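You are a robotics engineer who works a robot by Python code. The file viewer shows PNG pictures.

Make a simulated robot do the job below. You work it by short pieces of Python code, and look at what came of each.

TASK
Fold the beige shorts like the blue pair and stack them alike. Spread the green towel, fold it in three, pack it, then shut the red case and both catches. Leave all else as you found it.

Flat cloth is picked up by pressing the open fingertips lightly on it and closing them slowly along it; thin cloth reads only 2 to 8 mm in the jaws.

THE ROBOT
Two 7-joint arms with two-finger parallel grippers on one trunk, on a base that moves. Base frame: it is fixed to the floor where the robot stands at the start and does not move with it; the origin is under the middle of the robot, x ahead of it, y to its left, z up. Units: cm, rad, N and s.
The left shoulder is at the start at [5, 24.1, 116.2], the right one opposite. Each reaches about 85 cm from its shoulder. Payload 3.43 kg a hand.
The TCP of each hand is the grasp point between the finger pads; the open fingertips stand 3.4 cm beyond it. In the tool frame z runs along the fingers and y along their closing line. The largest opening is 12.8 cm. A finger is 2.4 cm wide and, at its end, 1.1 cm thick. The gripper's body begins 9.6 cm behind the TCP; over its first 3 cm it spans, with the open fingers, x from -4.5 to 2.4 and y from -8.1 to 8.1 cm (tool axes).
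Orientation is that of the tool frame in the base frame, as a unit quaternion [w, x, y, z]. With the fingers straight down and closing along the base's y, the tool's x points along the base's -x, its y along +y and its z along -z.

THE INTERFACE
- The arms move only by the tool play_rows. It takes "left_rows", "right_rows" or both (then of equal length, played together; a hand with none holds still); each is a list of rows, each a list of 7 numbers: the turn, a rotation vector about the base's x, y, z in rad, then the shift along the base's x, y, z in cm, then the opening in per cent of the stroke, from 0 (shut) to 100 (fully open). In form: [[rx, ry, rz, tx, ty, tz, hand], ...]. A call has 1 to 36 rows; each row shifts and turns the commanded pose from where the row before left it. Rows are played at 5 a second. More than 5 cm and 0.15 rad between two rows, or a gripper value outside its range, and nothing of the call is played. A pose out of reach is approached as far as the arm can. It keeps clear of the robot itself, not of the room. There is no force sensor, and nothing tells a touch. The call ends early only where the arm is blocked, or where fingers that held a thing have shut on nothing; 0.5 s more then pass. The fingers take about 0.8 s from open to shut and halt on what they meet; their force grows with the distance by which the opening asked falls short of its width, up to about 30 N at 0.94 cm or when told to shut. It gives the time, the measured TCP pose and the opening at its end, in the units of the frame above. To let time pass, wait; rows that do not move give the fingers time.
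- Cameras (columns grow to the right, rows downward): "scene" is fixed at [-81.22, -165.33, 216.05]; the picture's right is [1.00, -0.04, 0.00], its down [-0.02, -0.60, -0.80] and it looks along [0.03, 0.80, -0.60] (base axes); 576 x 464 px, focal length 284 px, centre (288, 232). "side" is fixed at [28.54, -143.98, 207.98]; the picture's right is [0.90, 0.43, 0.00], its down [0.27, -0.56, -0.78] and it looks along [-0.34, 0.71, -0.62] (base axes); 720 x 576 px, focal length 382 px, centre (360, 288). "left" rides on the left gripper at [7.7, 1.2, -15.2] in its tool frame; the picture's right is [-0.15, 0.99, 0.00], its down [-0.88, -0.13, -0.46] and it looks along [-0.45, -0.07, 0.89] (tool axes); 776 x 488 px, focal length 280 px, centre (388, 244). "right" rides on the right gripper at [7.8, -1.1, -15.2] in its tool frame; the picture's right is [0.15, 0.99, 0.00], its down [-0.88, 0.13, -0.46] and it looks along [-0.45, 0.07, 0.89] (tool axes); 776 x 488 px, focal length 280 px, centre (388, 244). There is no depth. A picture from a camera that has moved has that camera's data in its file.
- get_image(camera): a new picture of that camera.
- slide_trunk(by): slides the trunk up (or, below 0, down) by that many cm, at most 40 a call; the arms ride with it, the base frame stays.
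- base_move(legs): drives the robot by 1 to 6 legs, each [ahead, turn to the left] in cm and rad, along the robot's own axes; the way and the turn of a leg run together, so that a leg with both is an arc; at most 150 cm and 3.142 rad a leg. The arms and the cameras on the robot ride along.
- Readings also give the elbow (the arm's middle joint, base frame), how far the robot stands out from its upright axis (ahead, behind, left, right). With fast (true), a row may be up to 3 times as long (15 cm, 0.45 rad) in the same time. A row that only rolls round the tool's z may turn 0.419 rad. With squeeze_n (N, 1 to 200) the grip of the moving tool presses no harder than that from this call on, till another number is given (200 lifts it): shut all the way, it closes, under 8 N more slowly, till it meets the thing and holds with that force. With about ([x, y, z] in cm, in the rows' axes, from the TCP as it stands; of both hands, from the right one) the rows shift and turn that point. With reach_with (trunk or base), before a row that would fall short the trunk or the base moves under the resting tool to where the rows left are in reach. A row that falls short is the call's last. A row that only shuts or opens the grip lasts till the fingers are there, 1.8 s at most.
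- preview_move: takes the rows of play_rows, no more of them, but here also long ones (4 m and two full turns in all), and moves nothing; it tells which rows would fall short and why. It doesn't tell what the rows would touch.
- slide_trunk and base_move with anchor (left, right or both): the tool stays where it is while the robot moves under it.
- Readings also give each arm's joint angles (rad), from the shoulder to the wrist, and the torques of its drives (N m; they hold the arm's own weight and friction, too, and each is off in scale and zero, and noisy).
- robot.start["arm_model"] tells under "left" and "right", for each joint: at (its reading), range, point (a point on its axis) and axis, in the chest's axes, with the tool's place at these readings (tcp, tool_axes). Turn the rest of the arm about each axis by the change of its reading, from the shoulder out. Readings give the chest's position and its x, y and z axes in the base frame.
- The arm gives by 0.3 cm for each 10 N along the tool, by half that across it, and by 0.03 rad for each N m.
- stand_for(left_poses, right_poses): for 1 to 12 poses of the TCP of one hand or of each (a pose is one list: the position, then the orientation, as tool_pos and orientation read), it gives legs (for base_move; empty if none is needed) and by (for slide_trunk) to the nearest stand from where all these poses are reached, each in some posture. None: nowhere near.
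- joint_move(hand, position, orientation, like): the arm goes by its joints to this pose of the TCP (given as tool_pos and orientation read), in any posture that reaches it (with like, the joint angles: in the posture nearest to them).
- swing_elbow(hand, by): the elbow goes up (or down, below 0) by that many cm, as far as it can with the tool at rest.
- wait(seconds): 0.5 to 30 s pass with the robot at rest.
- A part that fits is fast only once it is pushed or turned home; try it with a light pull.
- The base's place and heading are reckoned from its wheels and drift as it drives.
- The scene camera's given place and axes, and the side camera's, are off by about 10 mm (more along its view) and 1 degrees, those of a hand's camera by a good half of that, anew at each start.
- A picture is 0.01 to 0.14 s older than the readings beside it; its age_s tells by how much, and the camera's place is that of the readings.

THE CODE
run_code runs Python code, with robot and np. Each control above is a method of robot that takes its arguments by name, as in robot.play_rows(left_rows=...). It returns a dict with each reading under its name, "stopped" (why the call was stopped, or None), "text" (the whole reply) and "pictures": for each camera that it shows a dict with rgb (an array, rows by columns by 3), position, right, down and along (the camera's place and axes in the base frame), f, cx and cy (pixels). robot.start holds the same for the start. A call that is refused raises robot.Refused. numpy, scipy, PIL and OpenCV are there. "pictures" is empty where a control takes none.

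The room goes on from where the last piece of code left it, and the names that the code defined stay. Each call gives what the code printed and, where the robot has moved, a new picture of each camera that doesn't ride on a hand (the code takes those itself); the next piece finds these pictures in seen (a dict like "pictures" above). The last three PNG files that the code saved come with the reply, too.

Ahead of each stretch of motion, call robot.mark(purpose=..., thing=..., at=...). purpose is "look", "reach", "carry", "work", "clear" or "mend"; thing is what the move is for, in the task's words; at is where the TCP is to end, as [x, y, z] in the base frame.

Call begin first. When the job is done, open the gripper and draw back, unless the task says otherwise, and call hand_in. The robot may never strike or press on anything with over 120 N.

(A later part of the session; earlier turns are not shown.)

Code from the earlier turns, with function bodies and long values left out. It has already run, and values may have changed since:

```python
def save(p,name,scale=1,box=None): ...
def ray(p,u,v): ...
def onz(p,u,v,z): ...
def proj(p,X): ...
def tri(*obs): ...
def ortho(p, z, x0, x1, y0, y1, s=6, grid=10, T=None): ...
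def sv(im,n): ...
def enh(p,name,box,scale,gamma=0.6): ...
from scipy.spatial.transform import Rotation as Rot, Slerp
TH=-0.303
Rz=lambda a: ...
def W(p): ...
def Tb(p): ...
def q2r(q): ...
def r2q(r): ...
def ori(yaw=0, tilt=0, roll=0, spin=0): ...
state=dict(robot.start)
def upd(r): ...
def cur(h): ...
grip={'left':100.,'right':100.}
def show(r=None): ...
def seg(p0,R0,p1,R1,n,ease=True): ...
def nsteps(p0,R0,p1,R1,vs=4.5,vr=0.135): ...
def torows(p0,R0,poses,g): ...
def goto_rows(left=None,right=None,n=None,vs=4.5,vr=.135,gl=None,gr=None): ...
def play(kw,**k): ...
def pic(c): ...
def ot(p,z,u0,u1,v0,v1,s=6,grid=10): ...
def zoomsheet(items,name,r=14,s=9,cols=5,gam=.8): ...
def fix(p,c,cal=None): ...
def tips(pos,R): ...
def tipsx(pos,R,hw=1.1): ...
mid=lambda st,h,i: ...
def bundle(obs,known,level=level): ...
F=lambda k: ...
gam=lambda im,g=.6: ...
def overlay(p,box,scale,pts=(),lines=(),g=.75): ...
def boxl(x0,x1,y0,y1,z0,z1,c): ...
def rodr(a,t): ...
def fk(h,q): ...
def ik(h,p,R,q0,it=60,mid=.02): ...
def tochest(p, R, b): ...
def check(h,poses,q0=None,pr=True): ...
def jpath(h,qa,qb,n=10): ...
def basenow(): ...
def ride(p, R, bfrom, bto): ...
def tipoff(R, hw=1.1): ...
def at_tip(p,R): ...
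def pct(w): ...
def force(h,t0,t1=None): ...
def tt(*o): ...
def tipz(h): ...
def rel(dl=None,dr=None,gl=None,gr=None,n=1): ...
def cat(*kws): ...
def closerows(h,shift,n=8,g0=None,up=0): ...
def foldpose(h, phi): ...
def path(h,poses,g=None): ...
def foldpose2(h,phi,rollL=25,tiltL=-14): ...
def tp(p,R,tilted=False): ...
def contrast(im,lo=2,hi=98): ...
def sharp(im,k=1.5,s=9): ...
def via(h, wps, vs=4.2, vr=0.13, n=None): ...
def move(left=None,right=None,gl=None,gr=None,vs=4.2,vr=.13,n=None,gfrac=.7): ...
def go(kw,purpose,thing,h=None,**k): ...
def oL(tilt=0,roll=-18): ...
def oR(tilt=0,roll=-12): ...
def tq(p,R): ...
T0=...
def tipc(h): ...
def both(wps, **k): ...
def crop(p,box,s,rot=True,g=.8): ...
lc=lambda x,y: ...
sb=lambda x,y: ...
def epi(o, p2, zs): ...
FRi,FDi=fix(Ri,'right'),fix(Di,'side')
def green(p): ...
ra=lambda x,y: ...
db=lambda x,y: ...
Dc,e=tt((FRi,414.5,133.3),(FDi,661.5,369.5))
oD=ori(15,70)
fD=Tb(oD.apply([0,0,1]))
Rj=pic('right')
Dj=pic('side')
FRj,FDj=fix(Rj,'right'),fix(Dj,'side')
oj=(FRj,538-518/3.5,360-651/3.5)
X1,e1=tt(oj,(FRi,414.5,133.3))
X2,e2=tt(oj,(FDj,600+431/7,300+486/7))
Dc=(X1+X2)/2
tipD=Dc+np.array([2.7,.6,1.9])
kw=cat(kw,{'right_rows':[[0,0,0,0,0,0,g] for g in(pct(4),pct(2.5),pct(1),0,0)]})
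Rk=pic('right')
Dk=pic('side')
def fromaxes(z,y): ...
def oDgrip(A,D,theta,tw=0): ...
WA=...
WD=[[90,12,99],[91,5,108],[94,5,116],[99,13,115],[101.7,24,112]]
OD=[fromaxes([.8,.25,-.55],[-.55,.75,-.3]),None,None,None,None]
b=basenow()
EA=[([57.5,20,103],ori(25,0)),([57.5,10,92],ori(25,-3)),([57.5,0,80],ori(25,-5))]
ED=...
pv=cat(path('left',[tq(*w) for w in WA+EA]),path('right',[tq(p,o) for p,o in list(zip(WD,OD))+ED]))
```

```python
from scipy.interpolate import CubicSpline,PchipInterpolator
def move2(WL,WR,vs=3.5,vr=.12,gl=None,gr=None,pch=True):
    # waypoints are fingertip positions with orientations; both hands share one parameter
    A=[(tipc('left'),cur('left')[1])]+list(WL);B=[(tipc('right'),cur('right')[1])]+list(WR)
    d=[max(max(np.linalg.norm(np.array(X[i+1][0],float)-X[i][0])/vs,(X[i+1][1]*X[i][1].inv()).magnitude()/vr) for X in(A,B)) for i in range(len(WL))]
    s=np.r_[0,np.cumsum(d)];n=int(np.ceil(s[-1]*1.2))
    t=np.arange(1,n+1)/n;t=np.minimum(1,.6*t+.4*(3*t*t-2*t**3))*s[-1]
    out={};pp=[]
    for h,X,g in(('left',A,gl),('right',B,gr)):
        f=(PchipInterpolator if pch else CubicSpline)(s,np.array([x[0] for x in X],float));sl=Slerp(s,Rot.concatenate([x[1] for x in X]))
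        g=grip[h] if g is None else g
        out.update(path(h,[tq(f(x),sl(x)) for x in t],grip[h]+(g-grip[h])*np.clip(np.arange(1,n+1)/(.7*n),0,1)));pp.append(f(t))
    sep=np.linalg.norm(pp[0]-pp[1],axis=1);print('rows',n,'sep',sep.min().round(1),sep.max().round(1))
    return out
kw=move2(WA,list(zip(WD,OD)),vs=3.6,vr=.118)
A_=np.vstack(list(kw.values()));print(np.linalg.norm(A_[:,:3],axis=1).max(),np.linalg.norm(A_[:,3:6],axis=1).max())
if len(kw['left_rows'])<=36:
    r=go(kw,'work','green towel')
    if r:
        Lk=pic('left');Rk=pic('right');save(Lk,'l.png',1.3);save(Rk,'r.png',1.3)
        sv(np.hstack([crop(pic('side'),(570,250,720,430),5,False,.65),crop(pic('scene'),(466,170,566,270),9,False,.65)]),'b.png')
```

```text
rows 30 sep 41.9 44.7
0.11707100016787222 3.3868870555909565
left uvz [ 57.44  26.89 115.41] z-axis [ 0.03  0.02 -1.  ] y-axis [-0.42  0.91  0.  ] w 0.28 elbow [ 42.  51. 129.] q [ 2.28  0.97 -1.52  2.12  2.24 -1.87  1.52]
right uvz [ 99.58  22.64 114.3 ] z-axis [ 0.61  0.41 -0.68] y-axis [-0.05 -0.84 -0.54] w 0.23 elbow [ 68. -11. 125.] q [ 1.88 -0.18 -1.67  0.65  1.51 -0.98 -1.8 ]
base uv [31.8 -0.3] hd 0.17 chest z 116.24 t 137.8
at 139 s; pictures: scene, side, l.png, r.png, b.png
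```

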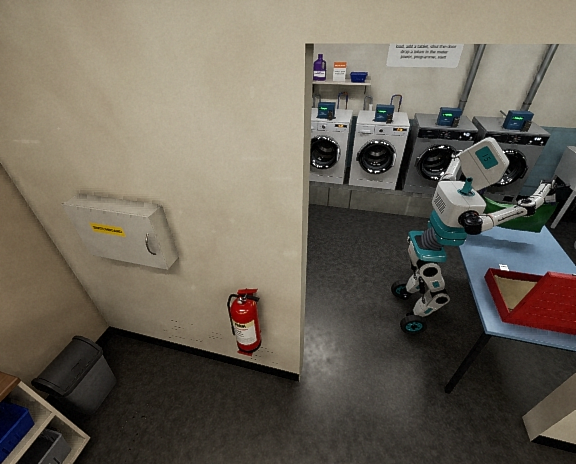

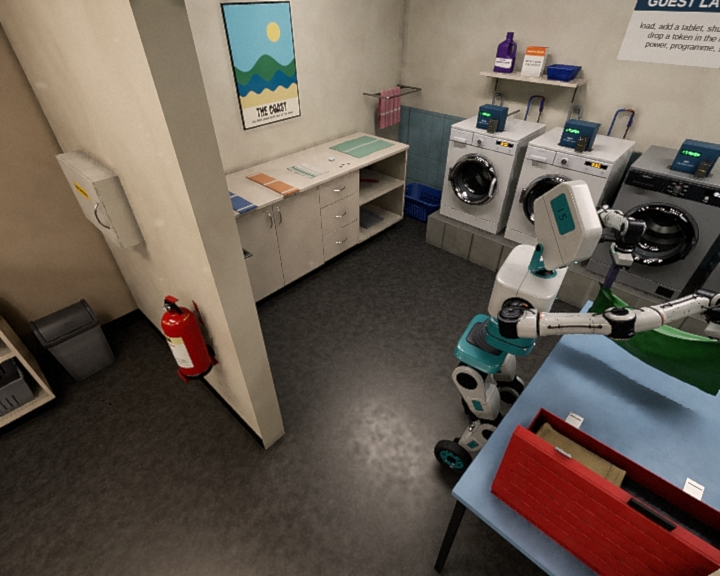

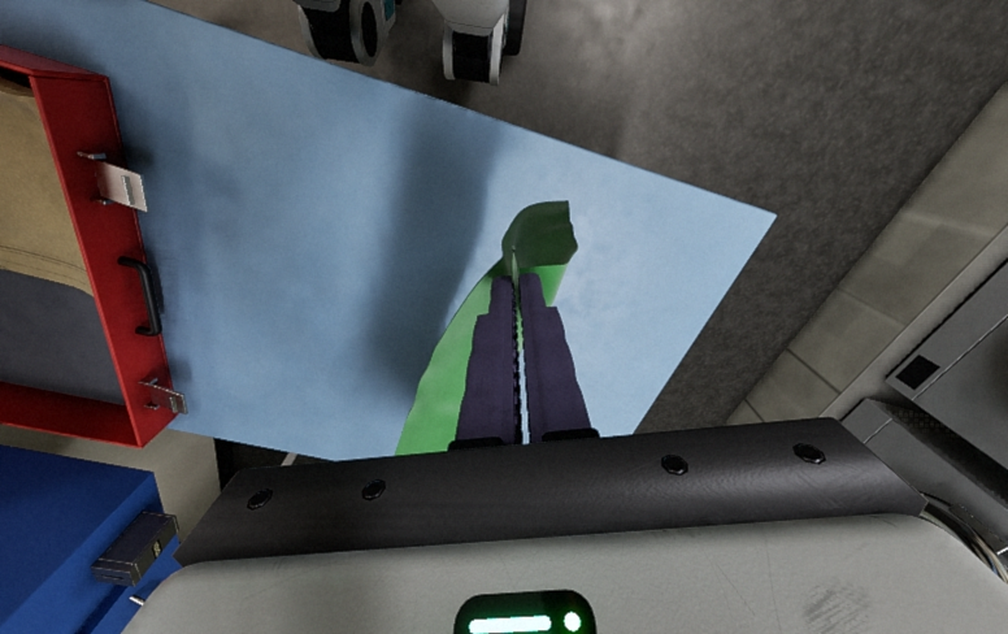

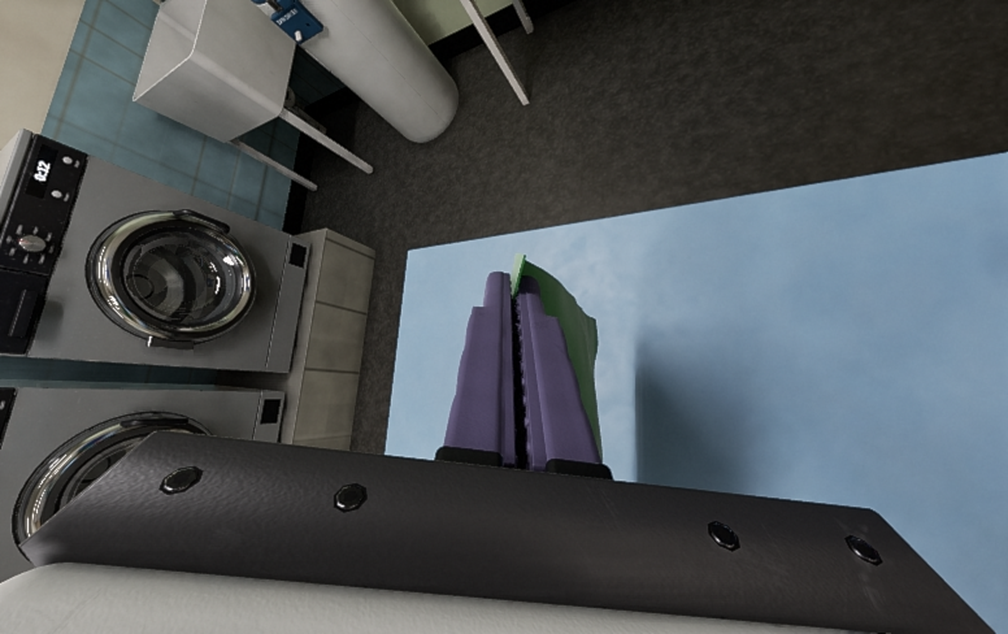

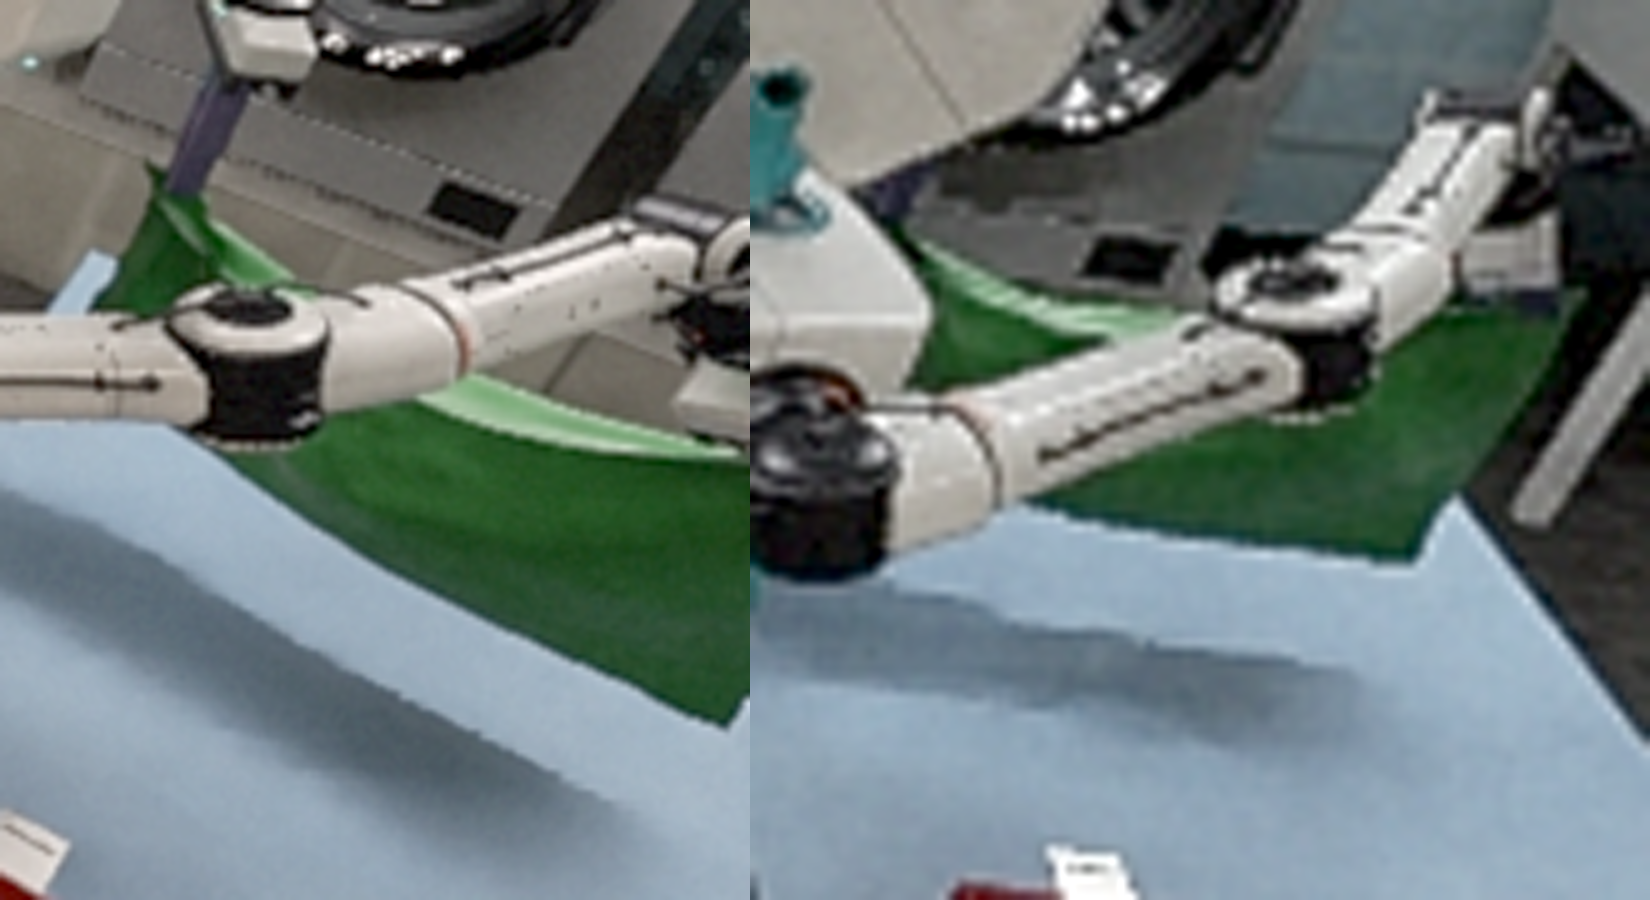

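```python
Dk=pic('side');Sk=pic('scene');Lk=pic('left');Rk=pic('right')
FDk,FSk,FLk,FRk=fix(Dk,'side'),fix(Sk,'scene'),fix(Lk,'left'),fix(Rk,'right')
print('C',tt((FDk,715.4,395),(FSk,466+665/9,170+560/9)),tt((FDk,715.4,395),(FRk,596/1.3,320/1.3)))
print('B ray',[Tb(onz(FLk,568/1.3,202/1.3,z)).round(1) for z in(84,87,90)])
sv(crop(Lk,(290,120,490,360),4,True,.6),'a.png');sv(crop(Rk,(320,160,520,380),4,False,.6),'c.png')
sv(np.hstack([crop(Dk,(570,250,720,430),5,False,.65),crop(Sk,(466,170,566,270),9,False,.65)]),'b.png')
print(force('left',T0['left']))
```

```text
C (array([105.  ,  25.27,  87.45]), [0.08, 0.08]) (array([105.31,  26.08,  86.73]), [0.09, 0.09])
B ray [array([56.6, 34.1, 84. ]), array([56.1, 33.4, 87. ]), array([55.7, 32.7, 90. ])]
[ 13.   -8.7 -15. ]
at 141 s; pictures: a.png, c.png, b.png
```

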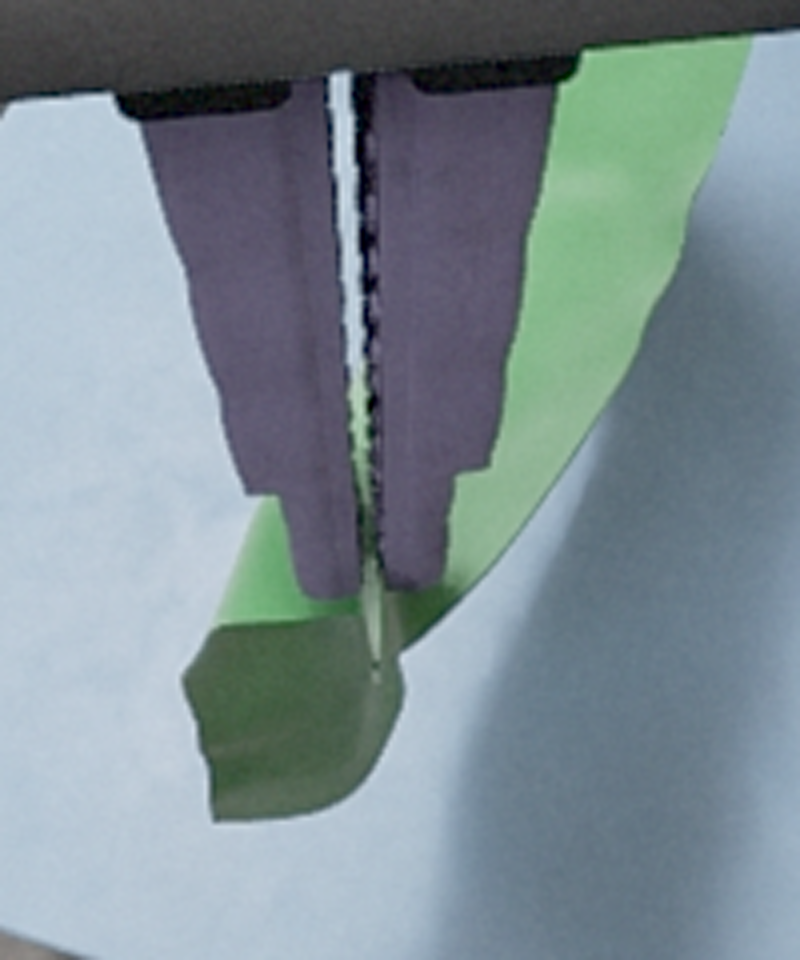

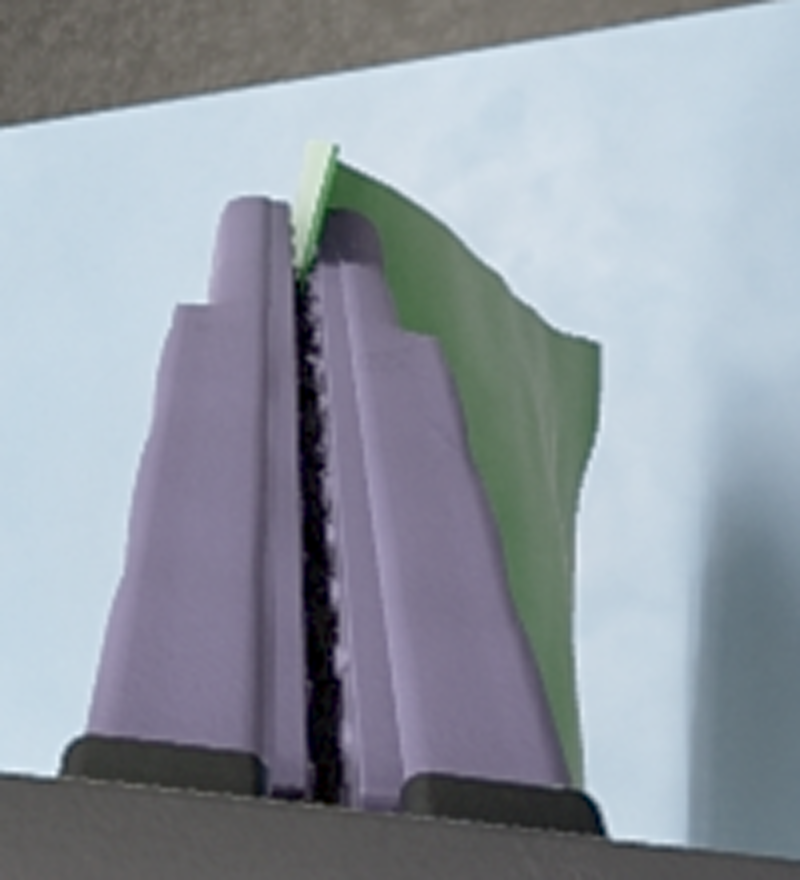

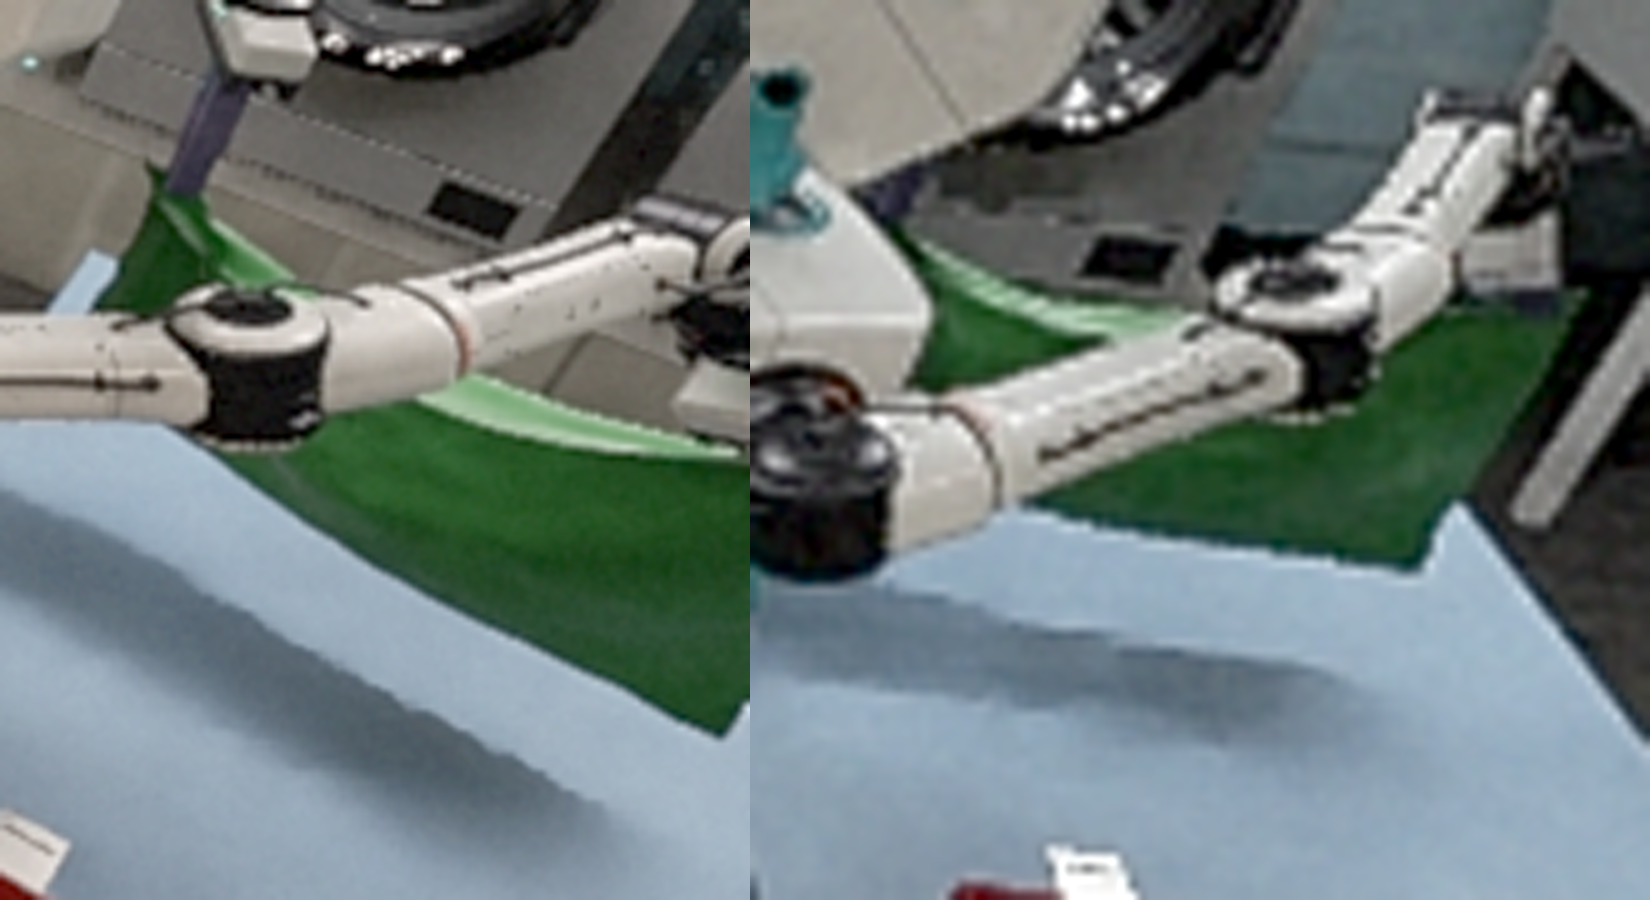

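```python
A0,D0_=[57,0,0],[102,0,0]
EA=[([57.2,25.5,105.5],ori(25,1)),([57,21,99.5],ori(25,0)),([57,11,90.5],ori(25,-2)),([57,2.5,83.5],ori(25,-3)),([57,-1.8,80.2],ori(25,-4))]
ED=[([102.2,24.3,105.5],oDgrip(A0,D0_,35,15)),([102.5,20.5,99.5],oDgrip(A0,D0_,35,12)),([102.6,11,90.5],oDgrip(A0,D0_,33,8)),([102.6,2.8,83.5],oDgrip(A0,D0_,29,6)),([102.6,-1.2,80.2],oDgrip(A0,D0_,27,5))]
kw=move2(EA,ED,vs=2.6)
r=go(kw,'work','green towel')
if r:
    Ll=pic('left');Rl=pic('right');Dl=pic('side');save(Ll,'l.png',1.3);save(Rl,'r.png',1.3)
    sv(np.hstack([ot(fix(p,c),77.8,48,112,-12,34,s=10,grid=5) for p,c in((Ll,'left'),(Rl,'right'),(Dl,'side'))]),'o.png')
```

```text
rows 21 sep 44.4 45.6
left uvz [57.25 -1.64 83.6 ] z-axis [-0.06 -0.03 -1.  ] y-axis [-0.42  0.91 -0.  ] w 0.28 elbow [ 63.  27. 118.] q [ 1.64 -0.03 -1.92  1.95  1.56 -1.17  2.22]
right uvz [101.22  -2.6   83.  ] z-axis [ 0.42  0.42 -0.81] y-axis [-0.   -0.89 -0.46] w 0.23 elbow [ 70. -32. 112.] q [ 1.44  0.51 -1.84  1.14  1.57 -0.59 -2.19]
base uv [31.8 -0.3] hd 0.17 chest z 116.19 t 145.3
at 145 s; pictures: scene, side, l.png, r.png, o.png
```

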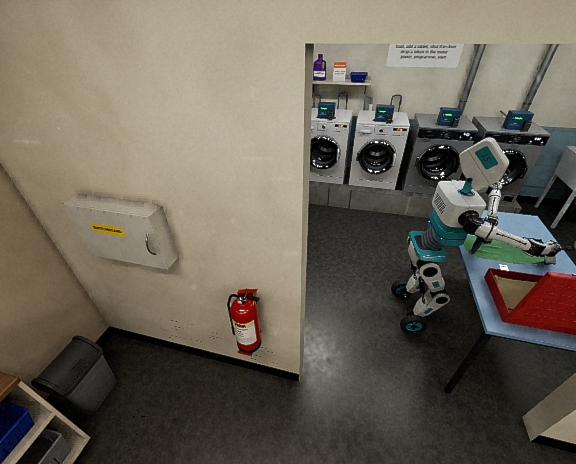

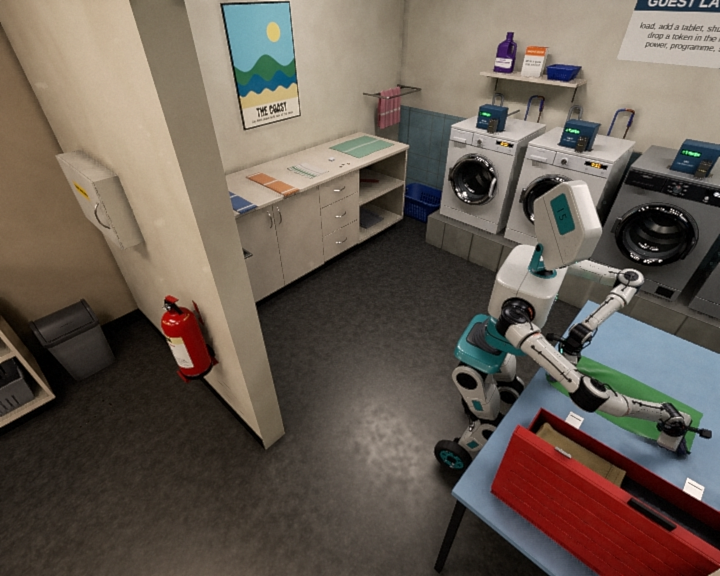

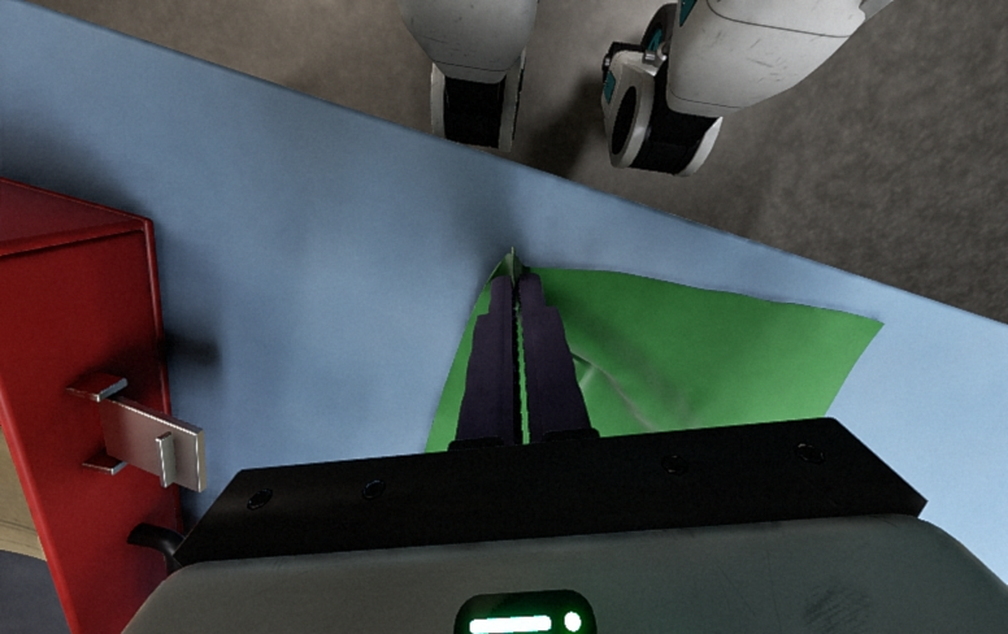

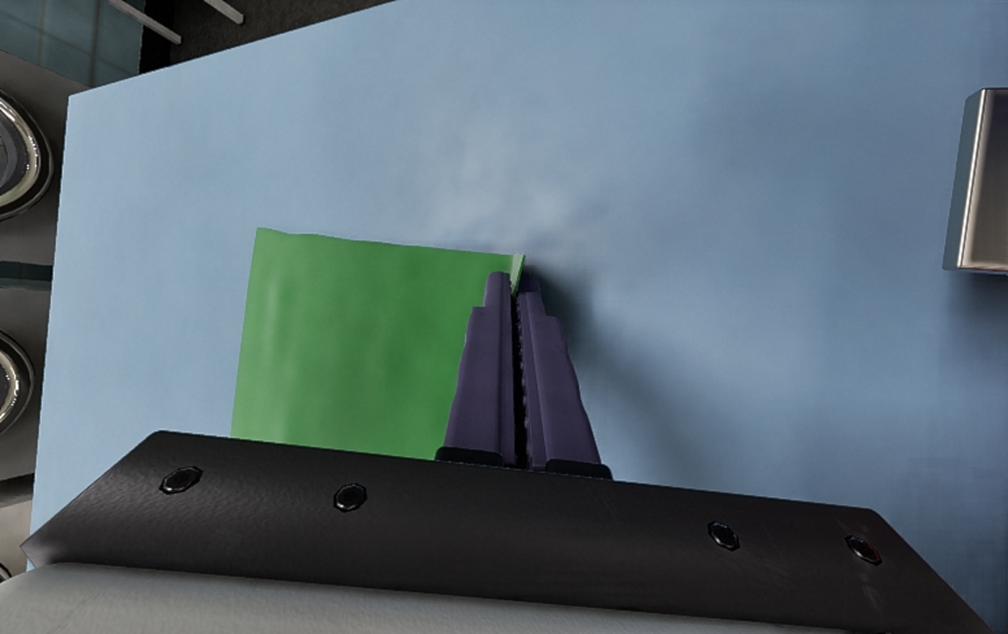

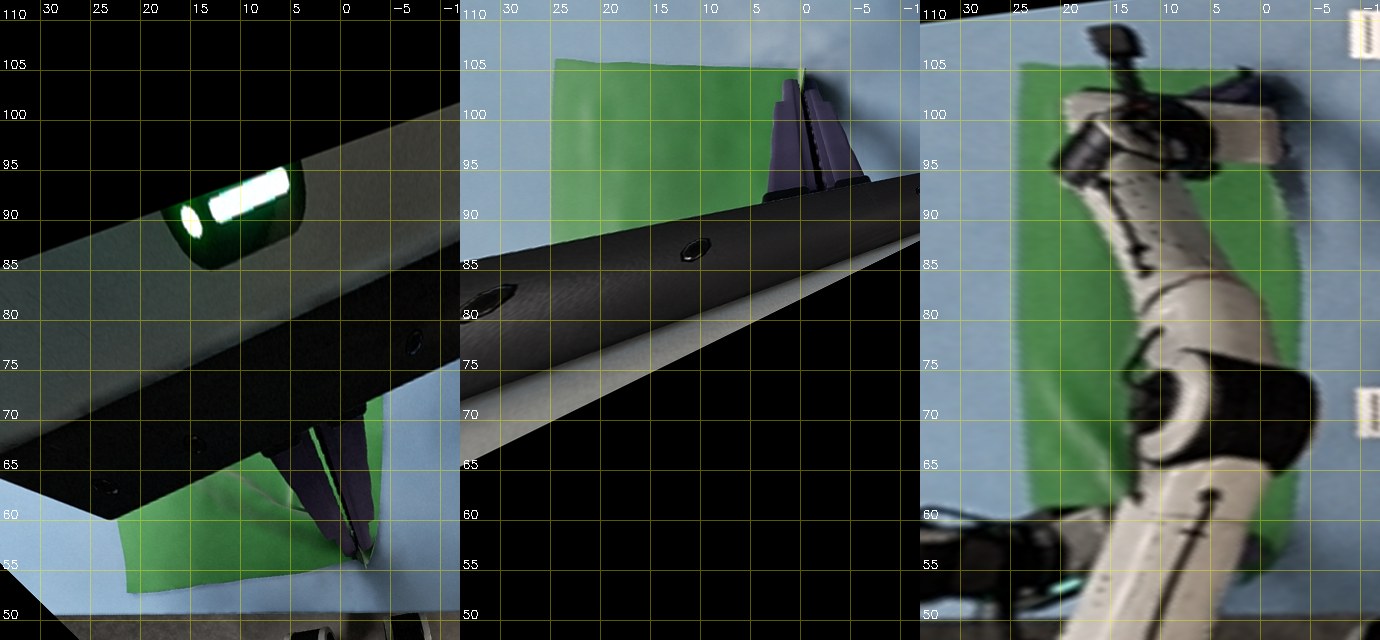

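```python
oa=ori(30,0)
LP=[tq([56.9,-2.2,78.9],ori(27,-2)),tq([56.8,-2.4,78.05],oa),tq([56.9,-2.6,78.05],oa),tq([57.0,-2.8,78.05],oa),tq([57.1,-3.0,78.05],oa),tq([57.1,-3.0,78.05],oa),tq([57.1,-3.0,78.05],oa),tq([57.1,-3.0,79.5],oa),tq([57.5,-2.5,82.5],oa)]
gL=[0,0,pct(1.5),pct(3),pct(4.3),pct(4.3),pct(4.3),pct(4.3),pct(4.3)]
od=oDgrip(A0,D0_,27,5)
RP=[tq([102.7,-1.4,79.9],od),tq([102.7,-1.5,79.8],od),tq([102.7,-1.5,79.9],od),tq([102.7,-1.5,80.1],od),tq([102.7,-1.6,80.3],od),tq([102.7,-1.8,80.5],od),tq([102.6,-2.3,81.3],od),tq([102.3,-3,83],od),tq([101.6,-3.5,85.5],od)]
gR=[0,0,pct(1.5),pct(3),pct(4),pct(4),pct(4),pct(4),pct(4)]
r=go(cat(path('left',LP,gL),path('right',RP,gR)),'clear','green towel')
if r:
    kw=move2([([64,8,92],ori(15,5)),([82,21,97],ori(0,15))],[([98,-4,94],Slerp([0,1],Rot.concatenate([od,ori(0,15,0,85)]))(.5)),([93,-4,98],ori(0,15,0,85))],gl=pct(4),gr=pct(4),vs=4,vr=.125)
    r=go(kw,'reach','green towel')
    Lm=pic('left');Rm=pic('right');Dm=pic('side');save(Lm,'l.png',1.3);save(Rm,'r.png',1.3)
    sv(np.hstack([ot(fix(p,c),77.7,48,112,-12,34,s=10,grid=5) for p,c in((Lm,'left'),(Rm,'right'),(Dm,'side'))]),'o.png')
```

```text
left uvz [57.54 -2.53 85.89] z-axis [-0.  0. -1.] y-axis [-0.5   0.87  0.  ] w 4.33 elbow [ 63.  25. 120.] q [ 1.7  -0.08 -1.88  1.96  1.57 -1.23  2.37]
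right uvz [100.19  -4.94  88.21] z-axis [ 0.42  0.41 -0.81] y-axis [-0.   -0.89 -0.45] w 4.03 elbow [ 70. -35. 115.] q [ 1.54  0.63 -1.82  1.31  1.54 -0.68 -2.14]
base uv [31.8 -0.3] hd 0.17 chest z 116.24 t 147.8
rows 15 sep 27.3 43.8
left uvz [ 81.09  20.98 100.27] z-axis [ 0.26  0.   -0.97] y-axis [0. 1. 0.] w 4.03 elbow [ 55.  44. 124.] q [ 1.89  0.57 -1.78  1.71  1.62 -1.35  0.95]
right uvz [ 92.13  -3.99 101.33] z-axis [ 0.26  0.   -0.97] y-axis [-0.96  0.09 -0.26] w 4.03 elbow [ 70. -29. 125.] q [ 1.89  0.43 -1.82  1.37  1.65 -1.4  -0.39]
base uv [31.8 -0.3] hd 0.17 chest z 116.21 t 151.3
at 151 s; pictures: scene, side, l.png, r.png, o.png
```

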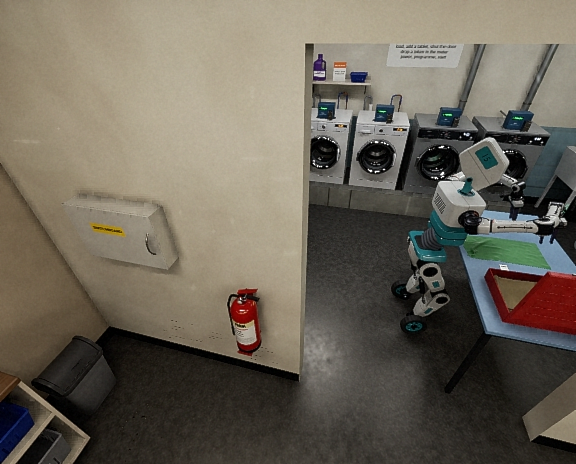

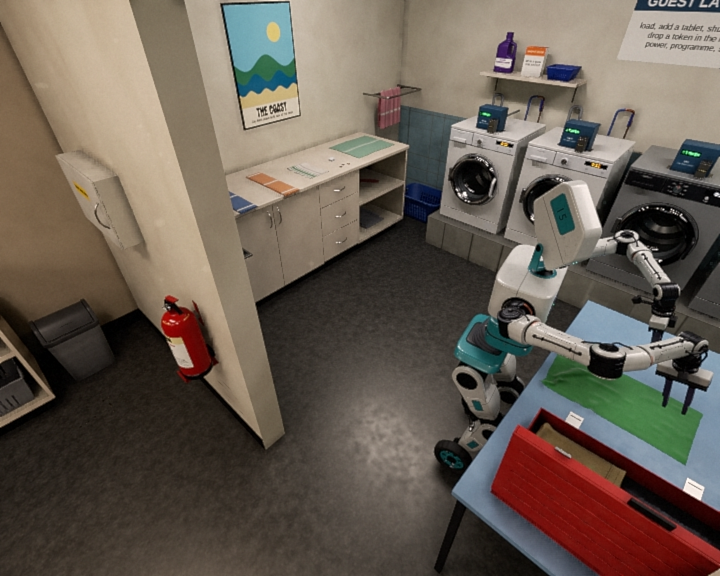

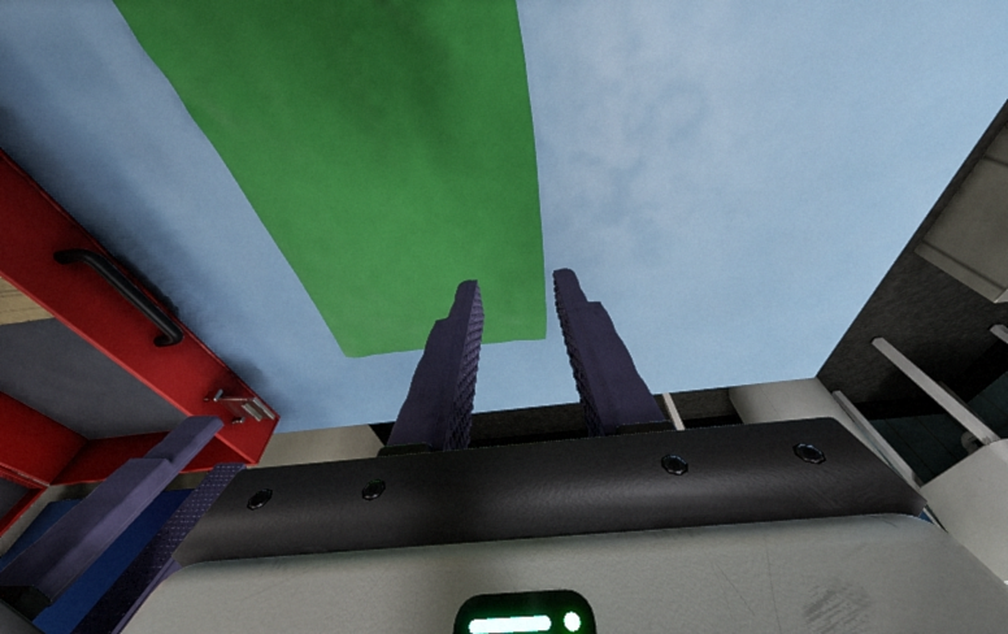

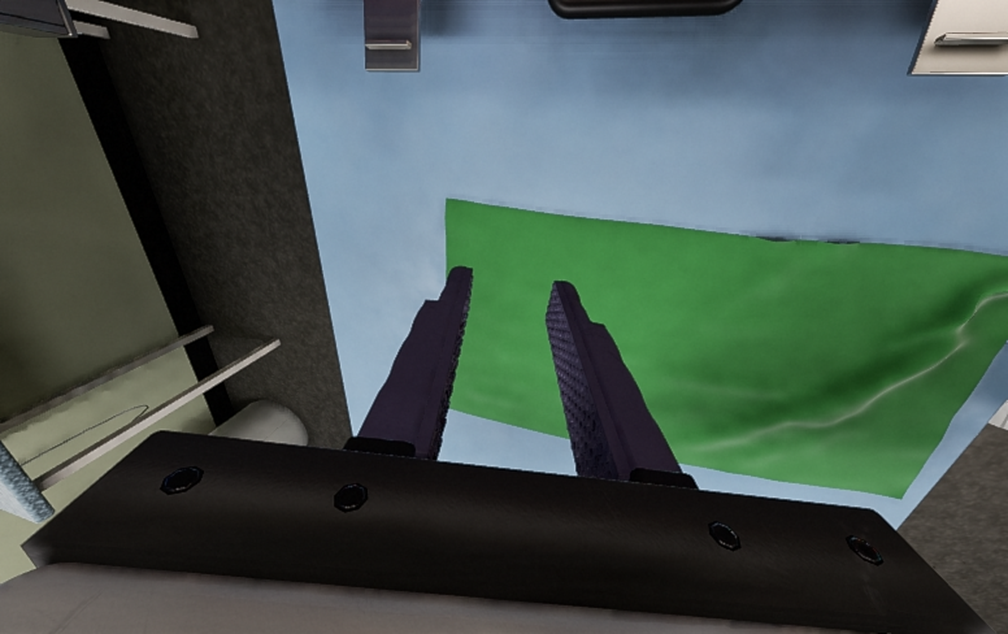

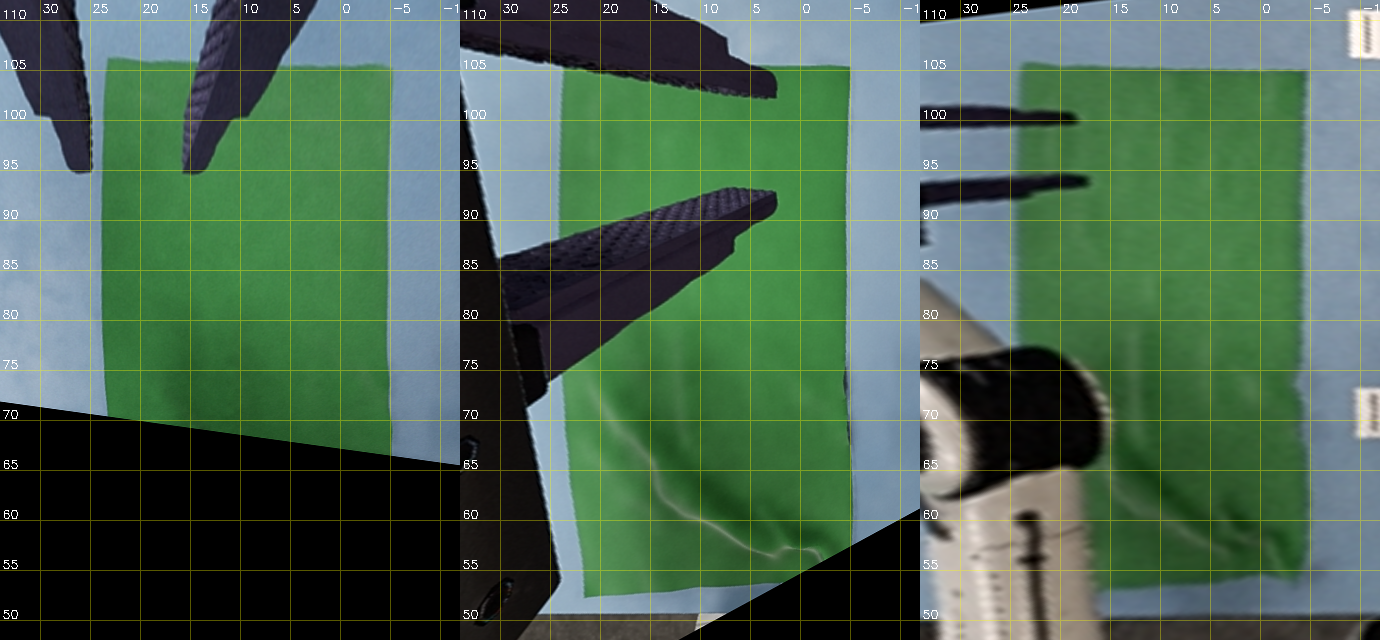

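```python
sv(crop(Dm,(530,340,620,410),10,False,.65),'b.png')
b=basenow()
for t in(0,15,25,35):
    check('left',[(*at_tip([55,19.5,78],ori(0,t)),b)],state['left_joint angles']);check('right',[(*at_tip([55,-1.5,78],ori(0,t)),b)],state['right_joint angles'])
    kw=move(left=[at_tip([55,19.5,78],ori(0,t))],right=[at_tip([55,-1.5,78],ori(0,t))]);print(t,robot.preview_move(**kw)['text'])
```

```text
l [55. 20. 81.] (31.79, -0.33, 9.74, 116.21) err 0.0 q [ 1.29  0.82 -1.78  2.41  1.13 -1.45  1.48] elb [ 50.  49. 110.] wr(chest) [ 26.  16. -11.] d 25
r [55. -2. 81.] (31.79, -0.33, 9.74, 116.21) err 0.0 q [ 1.33  0.34 -1.84  2.31  1.17 -1.48  2.19] elb [ 71. -27. 109.] wr(chest) [ 23.  -5. -11.] d 28
0 right hand would fall short: row 15 (row 15: the arm would meet the robot's body; short by 1.4 cm and 0.052 rad; the last pose is in reach with the trunk moved by -30.0 cm; with reach_with the robot looks for a place from which the rows are in reach)
l [55. 20. 82.] (31.79, -0.33, 9.74, 116.21) err 5.1 q [ 1.13  0.86 -1.79  2.5   0.7  -1.54  1.6 ] elb [ 48.  50. 107.] wr(chest) [ 22.  17. -13.] d 23
r [55. -2. 82.] (31.79, -0.33, 9.74, 116.21) err 0.0 q [ 1.33  0.18 -1.94  2.39  0.94 -1.67  2.45] elb [ 71. -22. 108.] wr(chest) [ 17.  -4. -12.] d 26
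15 left hand would fall short: row 13, 14, 15 (row 13: joint 4 at its end (1 is at the shoulder); short by 1.1 cm and 0.0 rad; the last pose is in reach with the trunk moved by 5.0 cm; with reach_with the robot looks for a place from which the rows are in reach)
right hand would fall short: row 13, 14, 15 (row 13: the arm would meet the robot's body; short by 1.9 cm and 0.07 rad; no clear posture reaches the last pose from here; it does with the base -10.0 cm ahead and 0.0 to the left; it does with the tool turned by [-0.227, 0.454, -0.105] rad about the base axes; with reach_with the robot looks for a place from which the rows are in reach)
l [55. 20. 82.] (31.79, -0.33, 9.74, 116.21) err 11.3 q [ 0.88  0.91 -1.76  2.5   0.3  -1.64  1.58] elb [ 44.  50. 103.] wr(chest) [ 19.  18. -17.] d 23
r [55. -2. 82.] (31.79, -0.33, 9.74, 116.21) err 0.0 q [ 1.34  0.   -2.07  2.4   0.85 -1.81  2.66] elb [ 70. -17. 108.] wr(chest) [ 12.  -3. -13.] d 26
25 left hand would fall short: row 11, 12, 13, 14, 15 (row 11: joint 4 at its end (1 is at the shoulder); short by 2.3 cm and 0.017 rad; no clear posture reaches the last pose from here; it does with the base -10.0 cm ahead and 0.0 to the left; it does with the tool turned by [-0.209, 0.454, -0.157] rad about the base axes; with reach_with the robot looks for a place from which the rows are in reach)
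right hand would fall short: row 12, 13, 14, 15 (row 12: the arm would meet the robot's body; short by 2.0 cm and 0.07 rad; no clear posture reaches the last pose from here; it does with the base -10.0 cm ahead and 0.0 to the left; it does with the tool turned by [0.157, 0.506, 0.0] rad about the base axes; with reach_with the robot looks for a place from which the rows are in reach)
l [54. 20. 81.] (31.79, -0.33, 9.74, 116.21) err 13.0 q [ 0.46  0.97 -1.62  2.5  -0.18 -1.63  1.43] elb [37. 50. 99.] wr(chest) [ 14.  19. -20.] d 23
r [54. -2. 81.] (31.79, -0.33, 9.74, 116.21) err 0.0 q [ 1.35 -0.21 -2.2   2.37  0.83 -1.94  2.87] elb [ 68. -11. 108.] wr(chest) [  8.  -3. -15.] d 27
35 left hand would fall short: row 9, 10, 11, 12, 13, 14, 15 (row 9: joint 4 at its end (1 is at the shoulder); short by 0.5 cm and 0.0 rad; no clear posture reaches the last pose from here; it does with the base -10.0 cm ahead and 0.0 to the left; it does with the tool turned by [0.157, 0.506, 0.0] rad about the base axes; with reach_with the robot looks for a place from which the rows are in reach)
right hand would fall short: row 11, 12, 13, 14, 15 (row 11: the arm would meet the robot's body; short by 1.1 cm and 0.035 rad; no clear posture reaches the last pose from here; it does with the base -10.0 cm ahead and 0.0 to the left; with reach_with the robot looks for a place from which the rows are in reach)
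at 151 s; pictures: scene, side, b.png
```

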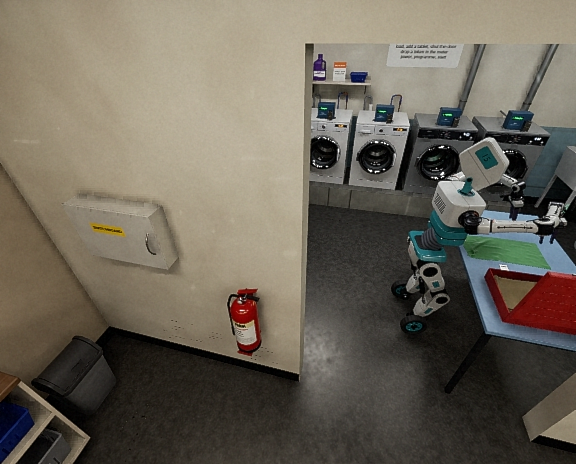

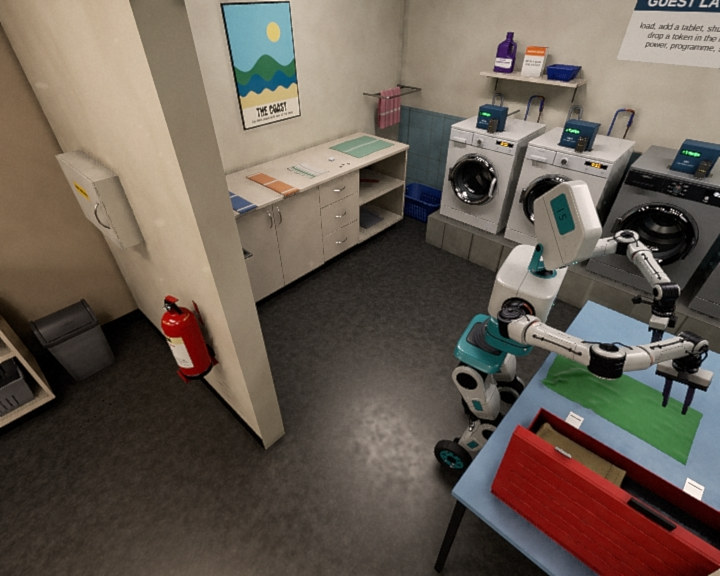

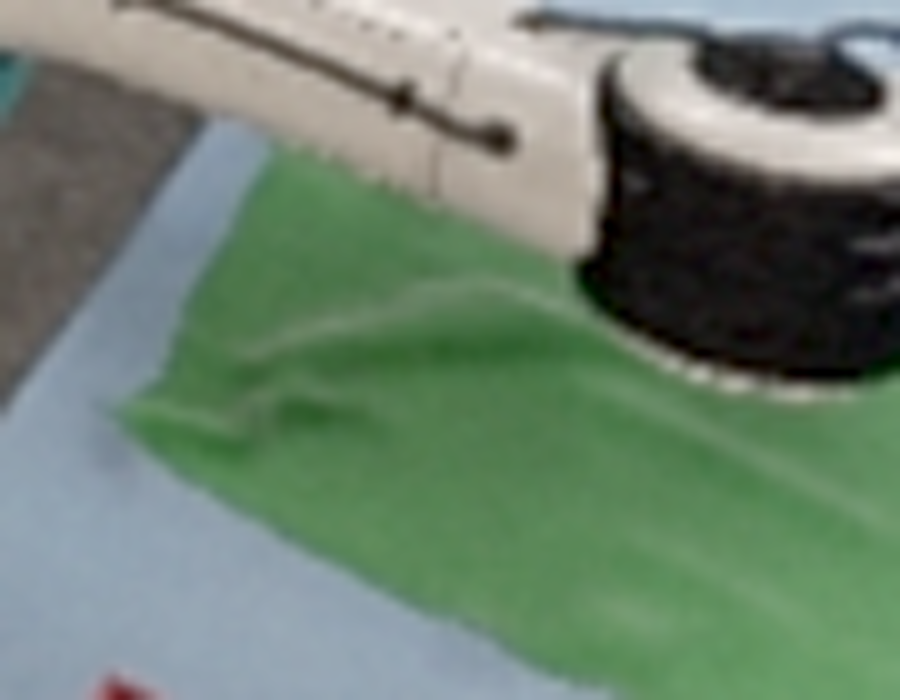

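```python
oNL=ori(0,-6);oNR=ori(0,-2,0,180)
for w in([53.8,20.5,78],):
    pv=cat(path('left',[tq([54,19,86],oNL),tq(w,oNL)]),path('right',[tq([54,-1,86],oNR),tq([53.8,-2.5,78],oNR)]));print(robot.preview_move(**pv)['text'])
kw=move2([([66,20,91],ori(0,3)),([55,19,84],oNL)],[([72,-2.5,92],ori(0,6,0,140)),([55.5,-1,84],oNR)],vs=4,vr=.125)
r=go(kw,'reach','green towel')
if r:
    Ln=pic('left');Rn=pic('right');save(Ln,'l.png',1.3);save(Rn,'r.png',1.3)
    sv(np.hstack([ot(fix(p,c),77.7,48,72,-8,28,s=20,grid=2) for p,c in((Ln,'left'),(Rn,'right'))]),'o.png')
```

```text
every row is in reach
rows 17 sep 20.0 27.1
left uvz [55.32 19.03 87.48] z-axis [-0.1 -0.  -1. ] y-axis [-0.01  1.   -0.  ] w 4.03 elbow [ 53.  48. 119.] q [ 1.73  0.74 -1.95  2.39  1.56 -1.31  1.45]
right uvz [55.55 -0.98 87.39] z-axis [-0.03 -0.   -1.  ] y-axis [ 0. -1.  0.] w 4.03 elbow [ 72. -25. 120.] q [ 1.71  0.3  -1.89  2.34  1.51 -1.26 -0.95]
base uv [31.8 -0.3] hd 0.17 chest z 116.1 t 155.2
at 155 s; pictures: scene, side, l.png, r.png, o.png
```

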